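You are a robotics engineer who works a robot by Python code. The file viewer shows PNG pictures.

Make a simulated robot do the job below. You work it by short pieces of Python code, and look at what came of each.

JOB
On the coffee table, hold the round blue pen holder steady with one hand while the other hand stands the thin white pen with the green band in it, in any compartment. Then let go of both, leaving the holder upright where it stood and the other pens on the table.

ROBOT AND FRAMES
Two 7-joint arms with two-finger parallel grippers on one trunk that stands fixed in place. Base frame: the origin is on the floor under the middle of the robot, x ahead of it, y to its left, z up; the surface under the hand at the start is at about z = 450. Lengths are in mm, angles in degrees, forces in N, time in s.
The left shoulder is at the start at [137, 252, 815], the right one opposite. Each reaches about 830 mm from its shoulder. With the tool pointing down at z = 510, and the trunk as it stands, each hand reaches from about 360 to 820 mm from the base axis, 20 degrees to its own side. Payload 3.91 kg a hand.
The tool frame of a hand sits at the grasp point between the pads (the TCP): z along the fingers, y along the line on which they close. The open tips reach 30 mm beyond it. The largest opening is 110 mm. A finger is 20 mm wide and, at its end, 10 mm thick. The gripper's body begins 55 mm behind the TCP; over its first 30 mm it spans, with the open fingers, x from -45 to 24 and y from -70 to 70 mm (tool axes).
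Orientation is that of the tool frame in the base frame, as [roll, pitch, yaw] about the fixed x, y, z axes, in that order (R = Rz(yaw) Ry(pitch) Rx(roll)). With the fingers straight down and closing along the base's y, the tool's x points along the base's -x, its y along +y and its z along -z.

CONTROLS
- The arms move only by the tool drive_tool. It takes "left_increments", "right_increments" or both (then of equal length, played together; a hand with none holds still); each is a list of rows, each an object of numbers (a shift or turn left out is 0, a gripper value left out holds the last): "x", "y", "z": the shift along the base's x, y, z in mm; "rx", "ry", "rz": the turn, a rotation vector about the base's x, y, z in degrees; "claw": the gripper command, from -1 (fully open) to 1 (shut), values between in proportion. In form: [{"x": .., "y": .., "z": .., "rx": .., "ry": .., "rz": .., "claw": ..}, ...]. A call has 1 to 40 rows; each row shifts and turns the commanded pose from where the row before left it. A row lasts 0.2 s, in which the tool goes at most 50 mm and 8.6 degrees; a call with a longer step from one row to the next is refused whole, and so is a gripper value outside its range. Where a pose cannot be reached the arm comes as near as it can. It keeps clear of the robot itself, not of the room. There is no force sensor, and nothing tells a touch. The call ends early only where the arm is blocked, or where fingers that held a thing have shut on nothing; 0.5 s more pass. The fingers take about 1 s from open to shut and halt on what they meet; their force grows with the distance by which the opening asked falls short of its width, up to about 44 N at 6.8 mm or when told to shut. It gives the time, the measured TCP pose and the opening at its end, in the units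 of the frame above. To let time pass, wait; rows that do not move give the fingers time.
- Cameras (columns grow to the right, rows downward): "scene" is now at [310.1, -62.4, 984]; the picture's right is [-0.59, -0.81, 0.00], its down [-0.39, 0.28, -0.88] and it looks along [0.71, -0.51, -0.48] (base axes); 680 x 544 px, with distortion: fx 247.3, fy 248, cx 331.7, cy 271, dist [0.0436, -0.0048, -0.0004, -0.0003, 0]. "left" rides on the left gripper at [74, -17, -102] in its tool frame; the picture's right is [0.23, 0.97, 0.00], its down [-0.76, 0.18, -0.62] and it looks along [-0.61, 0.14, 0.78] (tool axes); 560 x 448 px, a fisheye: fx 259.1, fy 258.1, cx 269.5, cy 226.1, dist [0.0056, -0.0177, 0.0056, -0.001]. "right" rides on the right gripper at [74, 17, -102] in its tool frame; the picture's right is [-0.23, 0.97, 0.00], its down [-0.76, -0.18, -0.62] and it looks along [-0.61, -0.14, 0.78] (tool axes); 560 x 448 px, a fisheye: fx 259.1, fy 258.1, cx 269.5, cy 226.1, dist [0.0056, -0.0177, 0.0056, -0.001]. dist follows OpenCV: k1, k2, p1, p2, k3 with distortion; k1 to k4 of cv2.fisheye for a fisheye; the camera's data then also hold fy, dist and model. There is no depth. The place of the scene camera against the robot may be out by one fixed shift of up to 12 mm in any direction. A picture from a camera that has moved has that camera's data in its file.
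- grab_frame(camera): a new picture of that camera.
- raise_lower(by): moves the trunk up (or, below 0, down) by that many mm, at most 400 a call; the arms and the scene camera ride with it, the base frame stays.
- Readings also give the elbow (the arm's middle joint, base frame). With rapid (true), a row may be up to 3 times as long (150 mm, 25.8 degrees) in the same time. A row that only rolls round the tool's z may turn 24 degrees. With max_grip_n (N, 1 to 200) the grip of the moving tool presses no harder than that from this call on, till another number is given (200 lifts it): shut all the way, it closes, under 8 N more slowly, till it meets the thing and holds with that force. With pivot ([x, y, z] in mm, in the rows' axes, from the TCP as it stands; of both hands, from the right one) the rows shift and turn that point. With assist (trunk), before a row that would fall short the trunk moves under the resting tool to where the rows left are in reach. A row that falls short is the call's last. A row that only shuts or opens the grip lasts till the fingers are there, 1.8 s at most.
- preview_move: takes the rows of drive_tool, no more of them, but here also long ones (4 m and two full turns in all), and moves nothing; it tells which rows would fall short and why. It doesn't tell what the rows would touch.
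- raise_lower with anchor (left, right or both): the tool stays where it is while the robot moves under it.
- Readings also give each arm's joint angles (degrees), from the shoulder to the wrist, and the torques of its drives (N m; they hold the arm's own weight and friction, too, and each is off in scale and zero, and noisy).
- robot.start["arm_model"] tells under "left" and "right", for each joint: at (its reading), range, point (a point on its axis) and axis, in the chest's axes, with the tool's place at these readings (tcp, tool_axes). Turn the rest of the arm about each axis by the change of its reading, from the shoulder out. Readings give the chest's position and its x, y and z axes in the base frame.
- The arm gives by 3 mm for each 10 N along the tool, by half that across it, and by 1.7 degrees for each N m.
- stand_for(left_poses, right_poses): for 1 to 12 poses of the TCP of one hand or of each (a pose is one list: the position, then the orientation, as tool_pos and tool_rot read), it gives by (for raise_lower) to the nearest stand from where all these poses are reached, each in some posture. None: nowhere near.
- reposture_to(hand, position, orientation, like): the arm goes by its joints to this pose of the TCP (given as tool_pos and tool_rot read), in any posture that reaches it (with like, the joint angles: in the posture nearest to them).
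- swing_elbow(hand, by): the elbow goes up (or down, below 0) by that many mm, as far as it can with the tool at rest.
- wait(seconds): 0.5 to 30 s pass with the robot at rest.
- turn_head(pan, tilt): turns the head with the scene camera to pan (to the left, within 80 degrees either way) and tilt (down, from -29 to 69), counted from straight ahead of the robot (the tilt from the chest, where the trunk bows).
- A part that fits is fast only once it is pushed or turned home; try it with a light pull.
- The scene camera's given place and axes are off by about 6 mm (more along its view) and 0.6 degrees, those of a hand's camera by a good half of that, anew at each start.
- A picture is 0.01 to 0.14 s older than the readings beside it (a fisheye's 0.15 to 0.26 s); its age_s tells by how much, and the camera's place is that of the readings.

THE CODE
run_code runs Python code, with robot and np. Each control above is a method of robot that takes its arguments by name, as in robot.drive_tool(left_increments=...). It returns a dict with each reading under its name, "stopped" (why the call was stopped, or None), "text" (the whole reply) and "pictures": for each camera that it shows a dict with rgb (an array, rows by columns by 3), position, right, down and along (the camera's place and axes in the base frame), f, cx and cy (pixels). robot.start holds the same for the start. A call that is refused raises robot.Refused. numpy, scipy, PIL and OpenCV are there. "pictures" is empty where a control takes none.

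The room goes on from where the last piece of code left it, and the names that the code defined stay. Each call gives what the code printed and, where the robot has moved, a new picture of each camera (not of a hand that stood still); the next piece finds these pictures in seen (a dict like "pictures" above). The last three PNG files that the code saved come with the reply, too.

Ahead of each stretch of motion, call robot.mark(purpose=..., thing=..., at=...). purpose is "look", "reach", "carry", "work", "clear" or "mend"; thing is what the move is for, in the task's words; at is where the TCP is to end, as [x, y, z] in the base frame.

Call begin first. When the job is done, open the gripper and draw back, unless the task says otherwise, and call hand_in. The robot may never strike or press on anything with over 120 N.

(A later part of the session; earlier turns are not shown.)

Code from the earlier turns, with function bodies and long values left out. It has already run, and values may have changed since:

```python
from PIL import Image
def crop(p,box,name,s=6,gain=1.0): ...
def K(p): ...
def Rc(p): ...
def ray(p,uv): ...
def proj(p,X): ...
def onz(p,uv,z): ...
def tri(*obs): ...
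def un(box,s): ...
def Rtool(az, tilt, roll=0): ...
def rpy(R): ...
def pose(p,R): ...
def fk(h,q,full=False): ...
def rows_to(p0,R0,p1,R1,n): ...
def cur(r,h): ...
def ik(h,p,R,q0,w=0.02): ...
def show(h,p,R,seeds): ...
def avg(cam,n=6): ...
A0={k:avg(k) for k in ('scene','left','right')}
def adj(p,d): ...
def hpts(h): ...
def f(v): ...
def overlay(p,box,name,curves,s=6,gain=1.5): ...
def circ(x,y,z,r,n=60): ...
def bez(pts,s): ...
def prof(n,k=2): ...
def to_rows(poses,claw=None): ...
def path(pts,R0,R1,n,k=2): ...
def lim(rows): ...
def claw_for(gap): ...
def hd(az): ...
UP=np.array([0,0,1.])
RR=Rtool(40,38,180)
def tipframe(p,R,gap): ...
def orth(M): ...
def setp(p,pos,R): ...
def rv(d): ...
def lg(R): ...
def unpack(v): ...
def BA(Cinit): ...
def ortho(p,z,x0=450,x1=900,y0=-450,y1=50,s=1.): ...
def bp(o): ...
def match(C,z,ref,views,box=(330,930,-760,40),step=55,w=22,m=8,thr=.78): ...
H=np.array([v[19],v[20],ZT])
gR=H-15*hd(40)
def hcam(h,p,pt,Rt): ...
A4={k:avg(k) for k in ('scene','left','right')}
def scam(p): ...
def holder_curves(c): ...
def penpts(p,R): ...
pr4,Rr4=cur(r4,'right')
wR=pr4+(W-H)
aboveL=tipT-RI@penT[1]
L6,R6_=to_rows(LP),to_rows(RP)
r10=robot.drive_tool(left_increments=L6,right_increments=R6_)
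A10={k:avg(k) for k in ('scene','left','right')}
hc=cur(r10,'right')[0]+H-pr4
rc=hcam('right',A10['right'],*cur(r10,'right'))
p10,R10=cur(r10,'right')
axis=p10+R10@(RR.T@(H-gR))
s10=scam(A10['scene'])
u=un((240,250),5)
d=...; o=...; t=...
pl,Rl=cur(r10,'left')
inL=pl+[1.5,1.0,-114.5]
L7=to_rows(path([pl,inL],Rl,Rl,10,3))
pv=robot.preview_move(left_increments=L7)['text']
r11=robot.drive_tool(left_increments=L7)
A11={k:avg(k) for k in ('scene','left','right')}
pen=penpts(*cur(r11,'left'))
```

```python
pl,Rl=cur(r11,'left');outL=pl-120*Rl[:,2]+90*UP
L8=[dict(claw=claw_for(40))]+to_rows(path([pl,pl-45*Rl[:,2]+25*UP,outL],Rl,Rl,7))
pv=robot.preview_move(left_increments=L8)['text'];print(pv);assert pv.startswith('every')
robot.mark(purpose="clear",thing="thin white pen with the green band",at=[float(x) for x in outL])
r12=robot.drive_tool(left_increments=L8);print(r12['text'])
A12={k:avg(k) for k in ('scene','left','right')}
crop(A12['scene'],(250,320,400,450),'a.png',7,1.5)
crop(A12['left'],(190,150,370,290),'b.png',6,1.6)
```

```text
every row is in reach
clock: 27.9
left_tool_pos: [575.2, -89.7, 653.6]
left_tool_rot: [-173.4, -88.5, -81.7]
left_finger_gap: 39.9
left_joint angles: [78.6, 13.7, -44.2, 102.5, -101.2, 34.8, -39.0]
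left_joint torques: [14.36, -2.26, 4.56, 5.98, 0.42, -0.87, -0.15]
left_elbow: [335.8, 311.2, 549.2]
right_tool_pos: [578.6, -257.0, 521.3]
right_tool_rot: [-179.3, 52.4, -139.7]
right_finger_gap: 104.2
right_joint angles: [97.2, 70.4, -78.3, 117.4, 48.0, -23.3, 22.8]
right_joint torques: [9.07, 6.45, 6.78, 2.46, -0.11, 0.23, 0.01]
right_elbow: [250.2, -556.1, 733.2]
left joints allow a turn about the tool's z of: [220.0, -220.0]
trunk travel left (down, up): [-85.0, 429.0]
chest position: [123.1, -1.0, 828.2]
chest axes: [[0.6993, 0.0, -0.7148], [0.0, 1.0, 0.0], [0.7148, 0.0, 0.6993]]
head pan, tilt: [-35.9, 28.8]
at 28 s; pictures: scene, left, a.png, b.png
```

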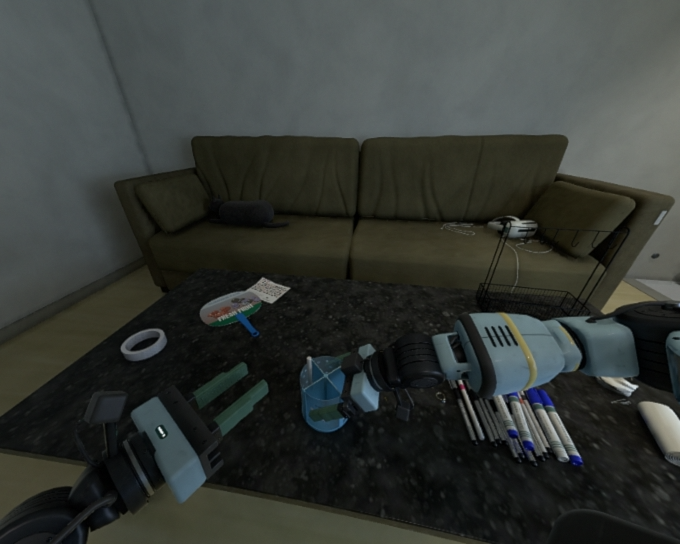

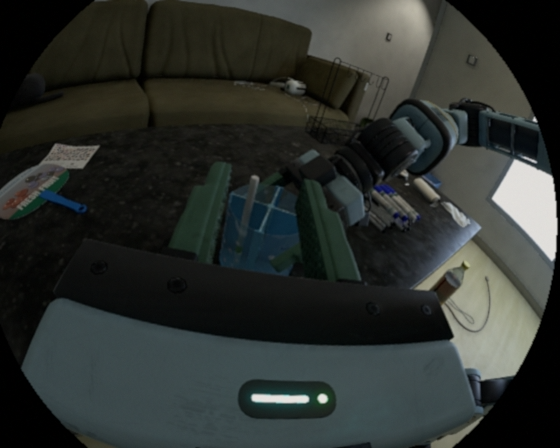

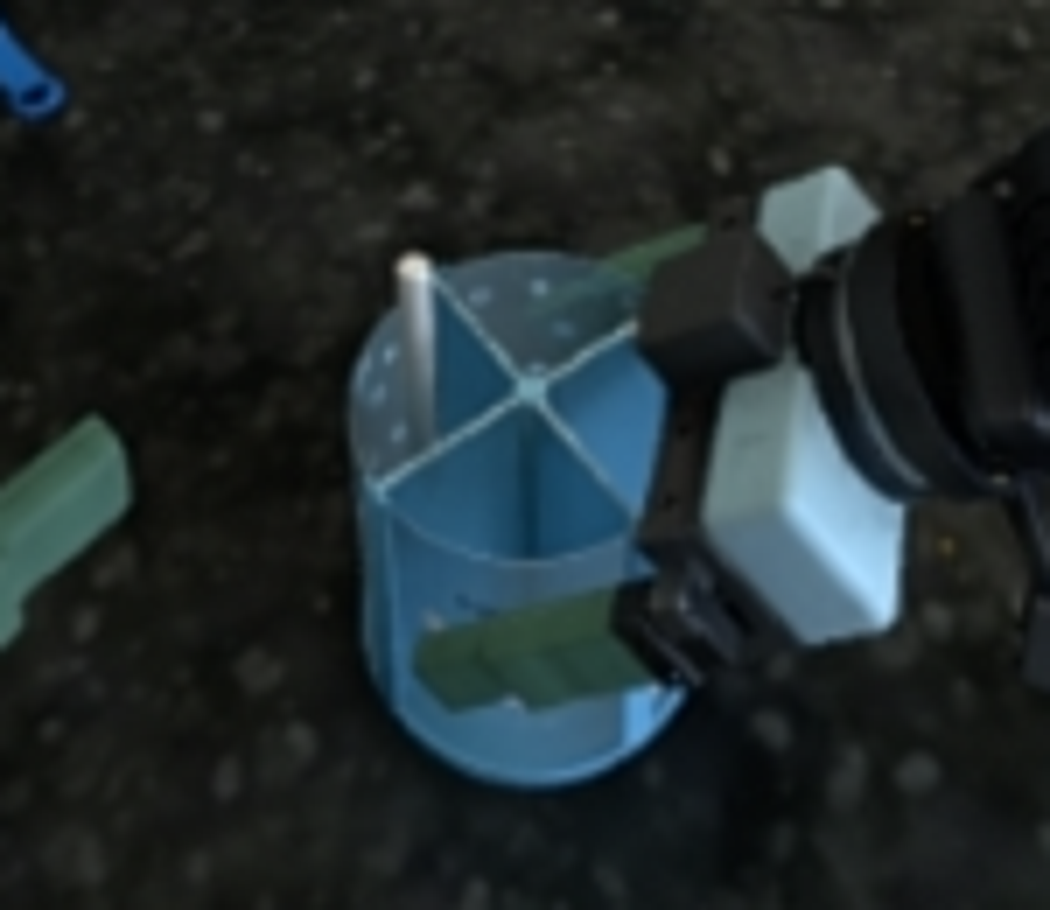

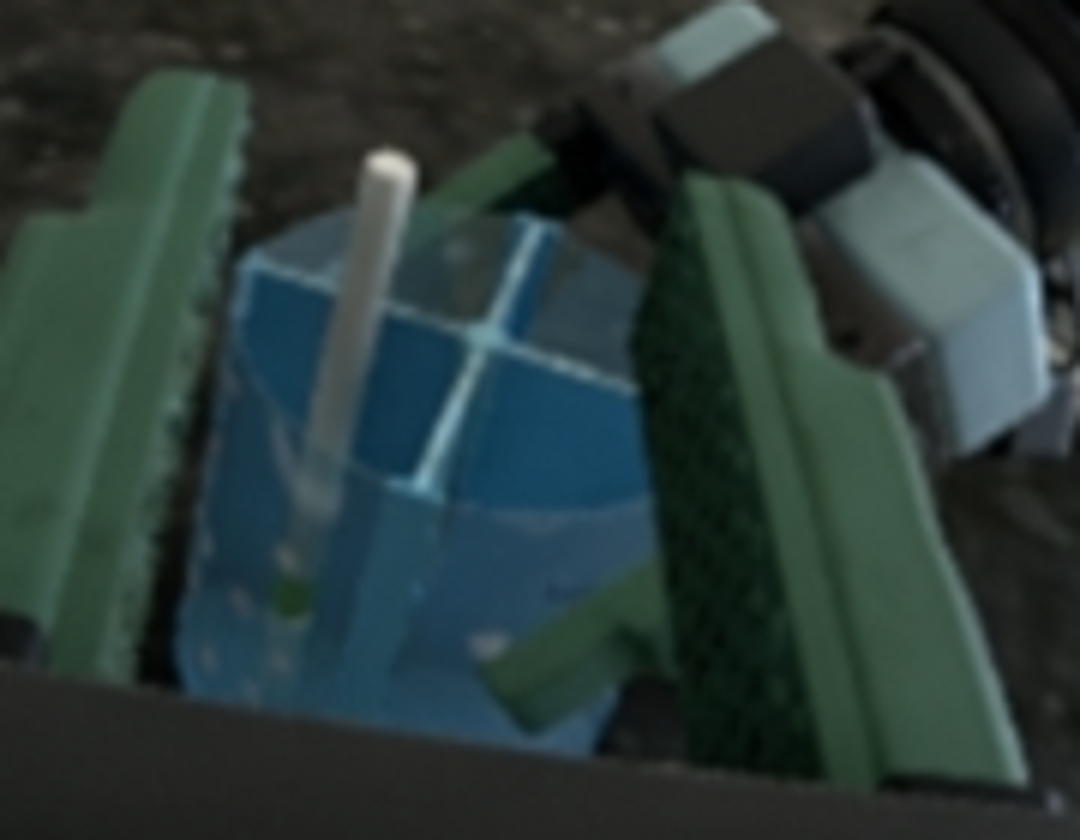

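```python
pr,Rr=cur(r12,'right');back=pr4+[0,0,0.8]
R9_=to_rows(path([pr,pr+36*UP,back+36*UP,back],Rr,Rr,18,3));print(lim(R9_))
pv=robot.preview_move(right_increments=R9_)['text'];print(pv);assert pv.startswith('every')
robot.mark(purpose="carry",thing="round blue pen holder, back to where it stood",at=[float(x) for x in back])
r13=robot.drive_tool(right_increments=R9_);print(r13['text'],pr4)
A13={k:avg(k) for k in ('scene','right')}
Image.fromarray(np.clip(np.hstack([A4['scene']['rgb'][270:420,350:500],A13['scene']['rgb'][270:420,350:500]])*1.6,0,255).astype(np.uint8)).resize((1500,750),Image.BICUBIC).save('a.png')
Image.fromarray(np.clip(np.vstack([A4['right']['rgb'][0:220],A13['right']['rgb'][0:220]])*2,0,255).astype(np.uint8)).resize((1120,880),Image.BICUBIC).save('b.png')
```

```text
(np.float64(28.47148980453357), np.float64(0.0))
every row is in reach
clock: 31.9
left_tool_pos: [575.5, -89.9, 653.3]
left_tool_rot: [-172.7, -88.5, -82.4]
left_finger_gap: 39.9
left_joint angles: [78.6, 13.6, -44.2, 102.5, -101.1, 34.7, -39.1]
left_joint torques: [14.69, -1.75, 4.77, 6.07, 0.32, -0.78, -0.11]
left_elbow: [333.8, 310.5, 548.7]
right_tool_pos: [606.4, -541.6, 520.8]
right_tool_rot: [-179.4, 52.4, -139.7]
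right_finger_gap: 104.2
right_joint angles: [95.7, 78.6, -73.0, 72.3, 148.7, -42.3, -84.7]
right_joint torques: [9.53, 10.38, 8.22, -0.63, 0.41, 0.08, 0.0]
right_elbow: [216.2, -573.7, 760.7]
right joints allow a turn about the tool's z of: [260.0, -90.0]
trunk travel left (down, up): [-85.0, 429.0]
chest position: [123.3, -1.0, 828.0]
chest axes: [[0.6991, 0.0, -0.7151], [0.0, 1.0, 0.0], [0.7151, 0.0, 0.6991]]
head pan, tilt: [-35.9, 28.8] [ 605.5 -542.1  520.8]
at 32 s; pictures: scene, right, a.png, b.png
```

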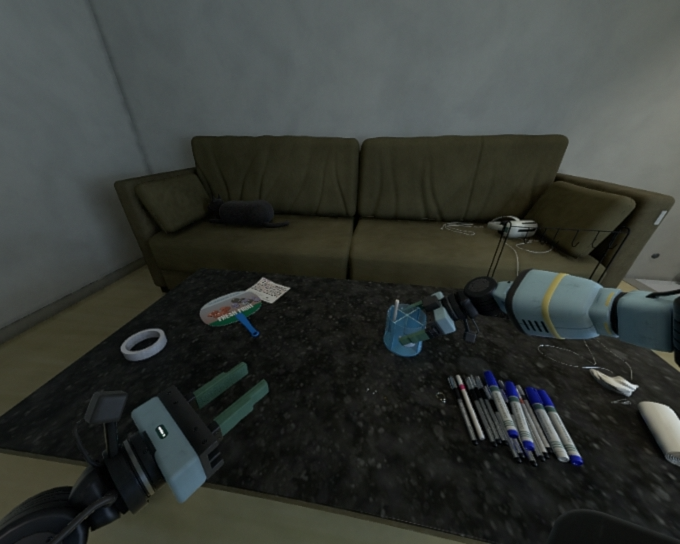

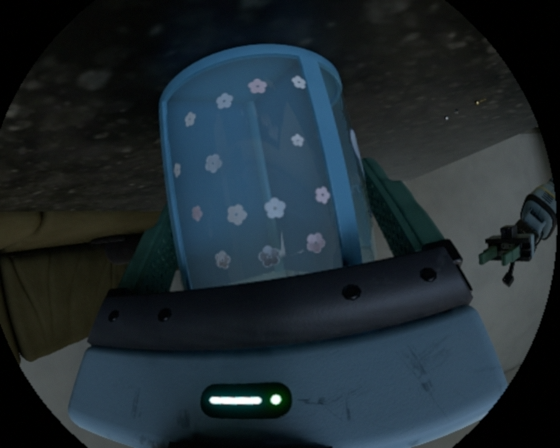

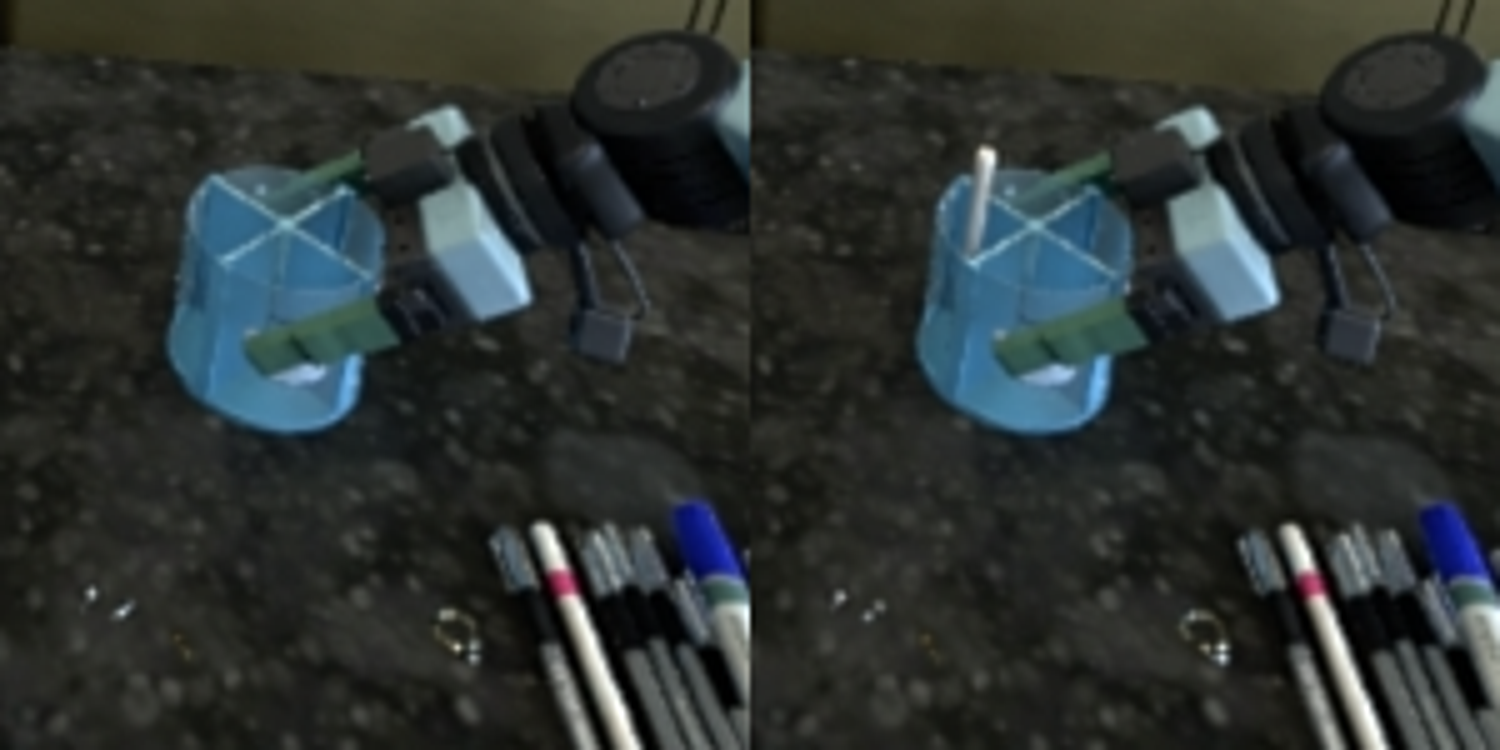

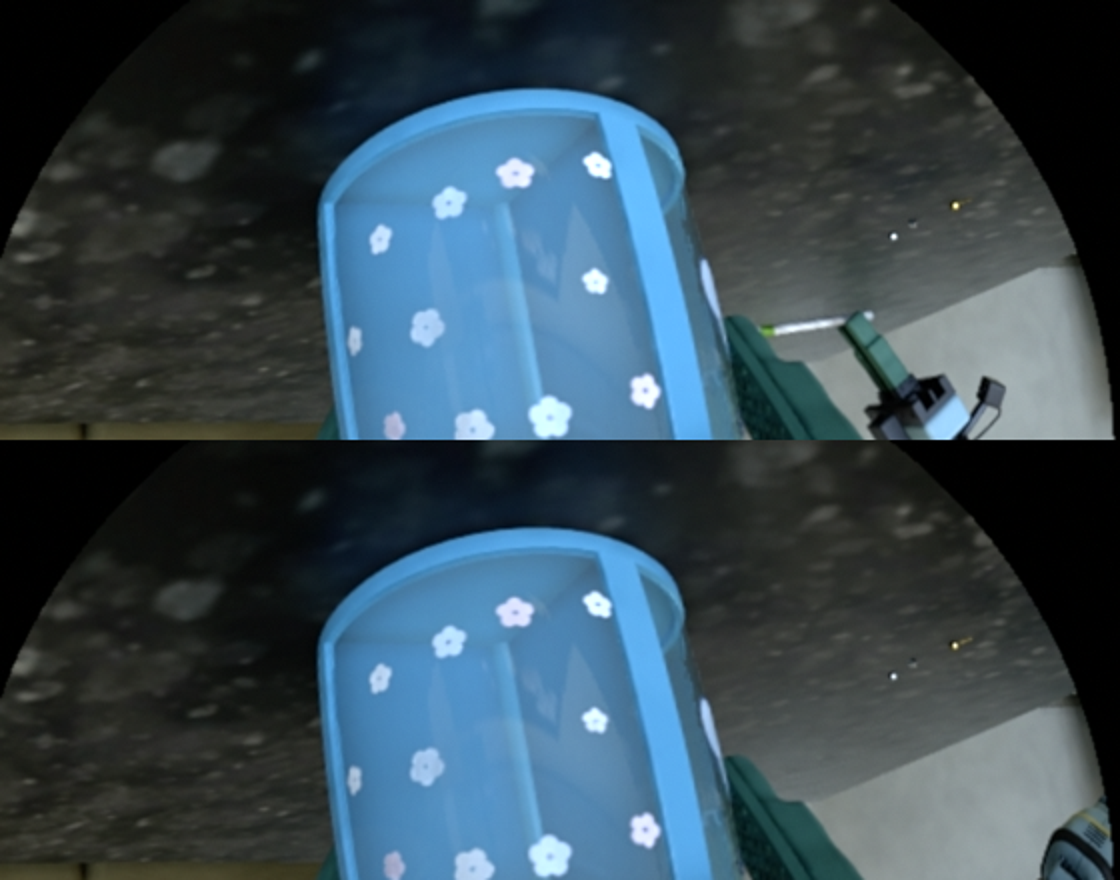

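```python
pr,Rr=cur(r13,'right');outR=pr-140*Rr[:,2]+45*UP
R10_=[dict(claw=-1)]+to_rows(path([pr,pr-45*Rr[:,2],pr-100*Rr[:,2]+10*UP,outR],Rr,Rr,10,3))
pv=robot.preview_move(right_increments=R10_)['text'];print(pv);assert pv.startswith('every')
robot.mark(purpose="clear",thing="round blue pen holder",at=[float(x) for x in outR])
r14=robot.drive_tool(right_increments=R10_);print(r14['text'])
A14={k:avg(k) for k in ('scene','right','left')}
overlay(scam(A14['scene']),(365,280,445,370),'a.png',holder_curves(H),10,1.5)
Image.fromarray(np.clip(np.vstack([A0['scene']['rgb'][210:500],A14['scene']['rgb'][210:500]])*1.6,0,255).astype(np.uint8)).resize((1360,1160),Image.BICUBIC).save('b.png')
crop(A14['left'],(210,120,330,220),'c.png',8,1.6)
```

```text
every row is in reach
clock: 34.7
left_tool_pos: [575.5, -90.0, 653.2]
left_tool_rot: [-173.4, -88.6, -81.7]
left_finger_gap: 39.9
left_joint angles: [78.6, 13.6, -44.2, 102.5, -101.1, 34.7, -39.1]
left_joint torques: [14.85, -1.77, 4.65, 6.26, 0.27, -0.8, -0.08]
left_elbow: [333.8, 310.5, 548.7]
right_tool_pos: [520.6, -613.8, 651.3]
right_tool_rot: [-179.3, 52.2, -139.6]
right_finger_gap: 110.0
right_joint angles: [96.1, 97.9, -65.6, 78.9, 151.6, -56.8, -81.8]
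right_joint torques: [5.91, 12.56, 8.4, -1.06, 0.63, 0.09, 0.0]
right_elbow: [131.5, -585.6, 833.7]
right joints allow a turn about the tool's z of: [260.0, -90.0]
trunk travel left (down, up): [-85.0, 429.0]
chest position: [123.4, -1.0, 827.9]
chest axes: [[0.699, 0.0, -0.7152], [0.0, 1.0, 0.0], [0.7152, 0.0, 0.699]]
head pan, tilt: [-35.9, 28.8]
at 35 s; pictures: scene, right, a.png, b.png, c.png
```

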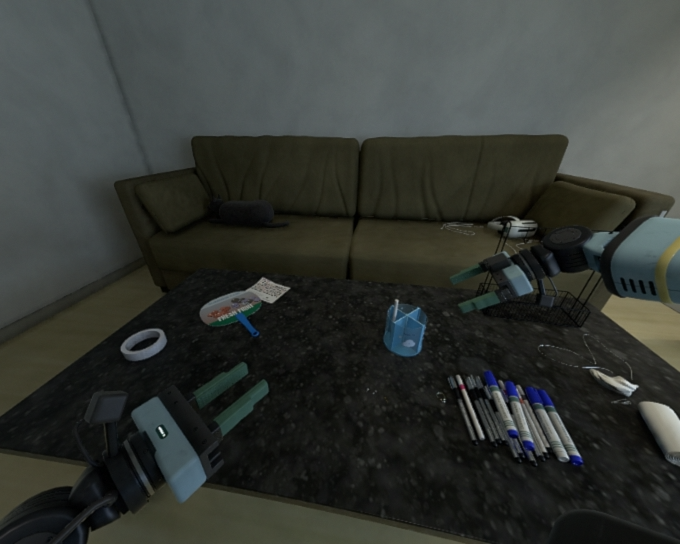

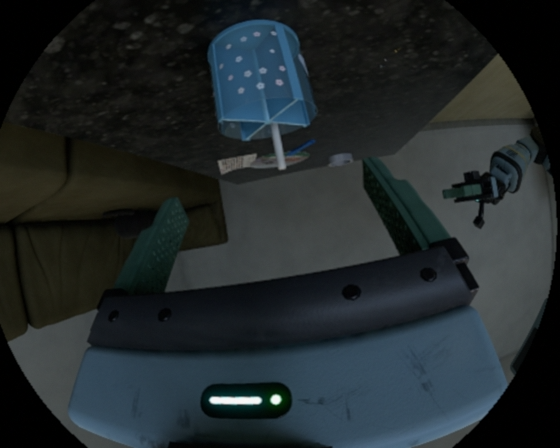

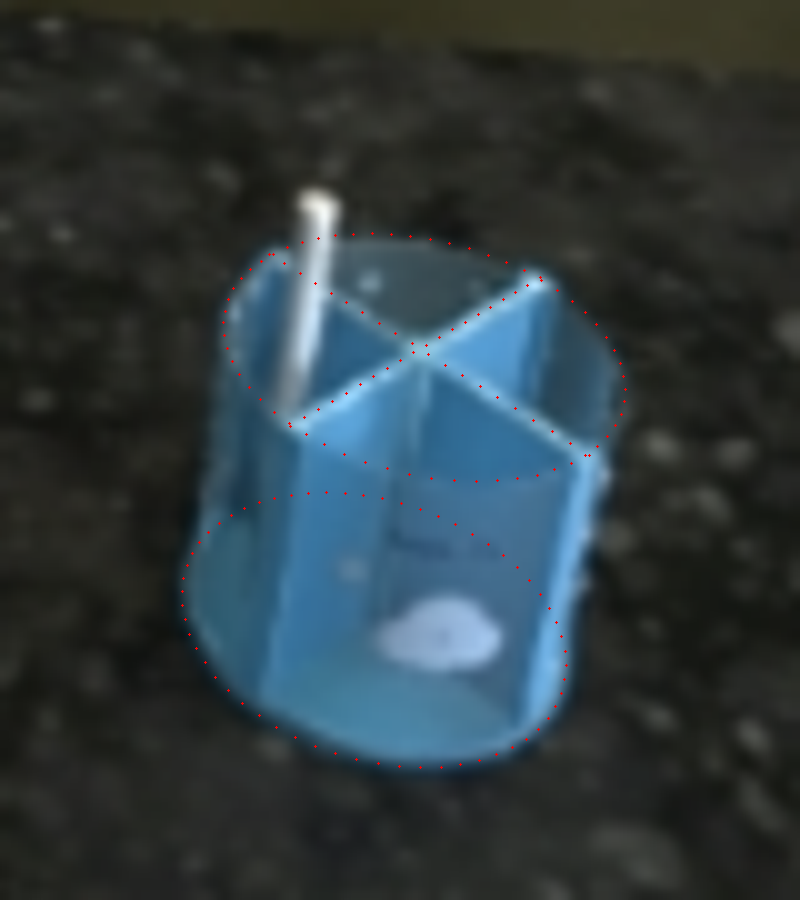

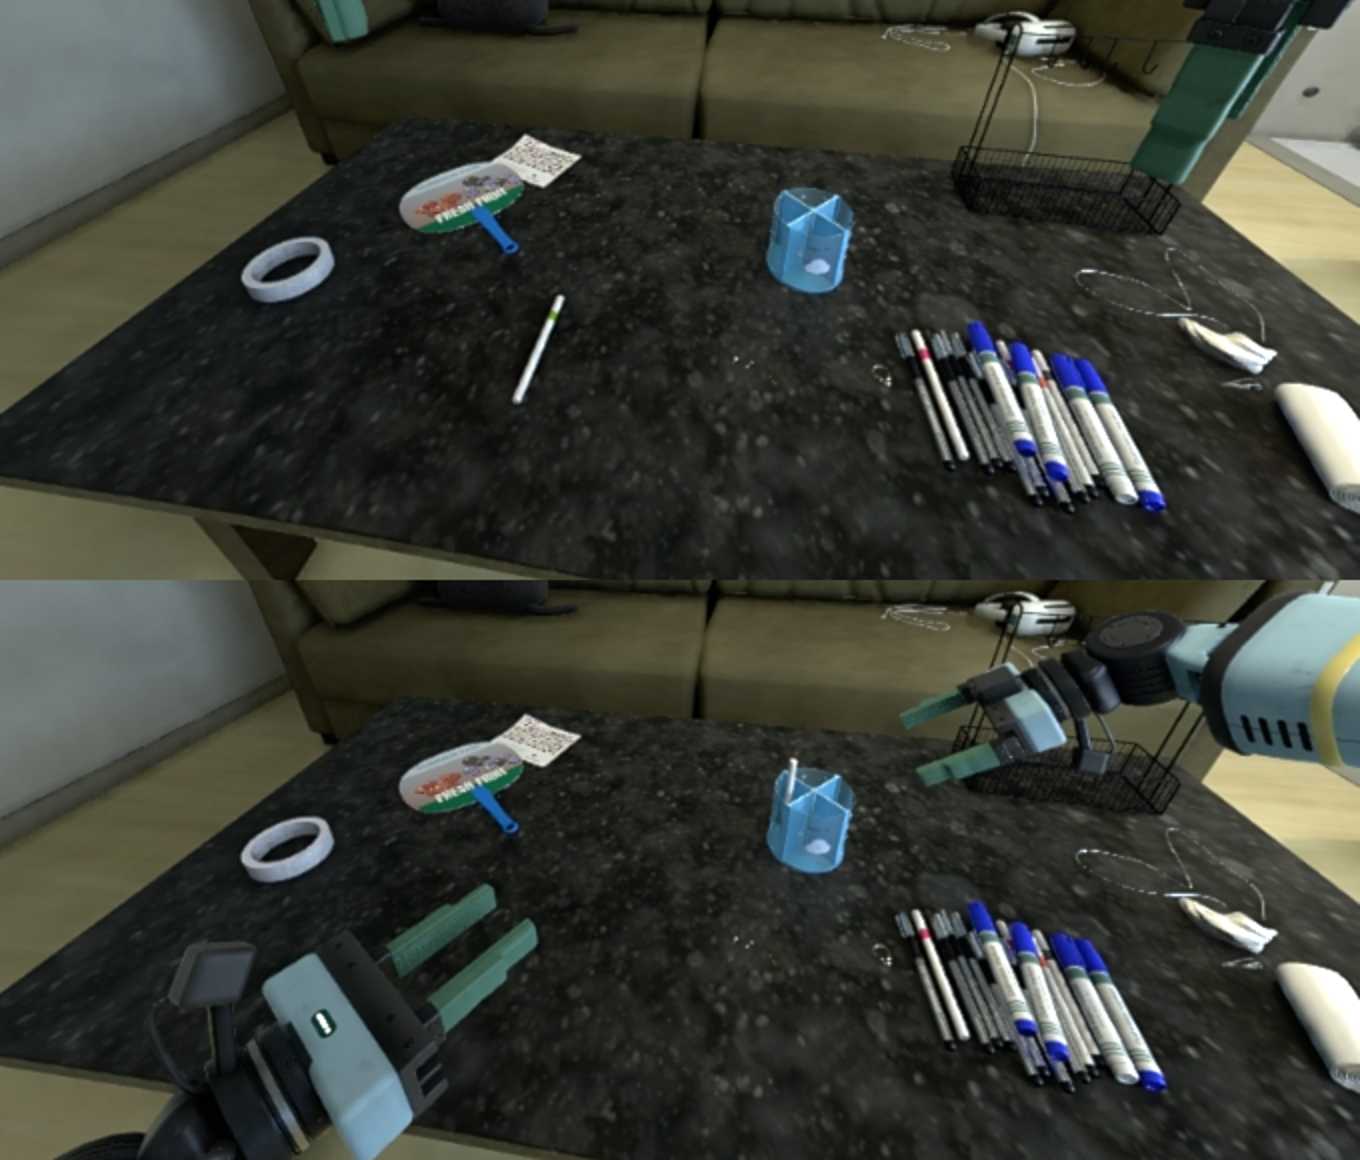

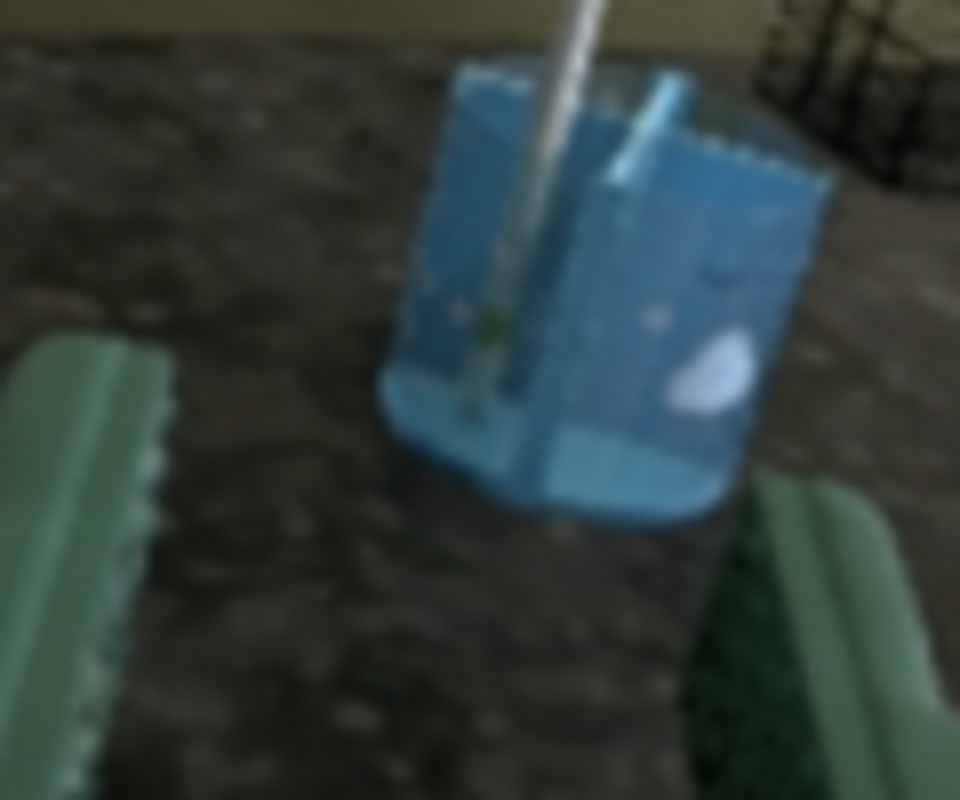

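Request:
hand_in()

```text
Handed in.
```

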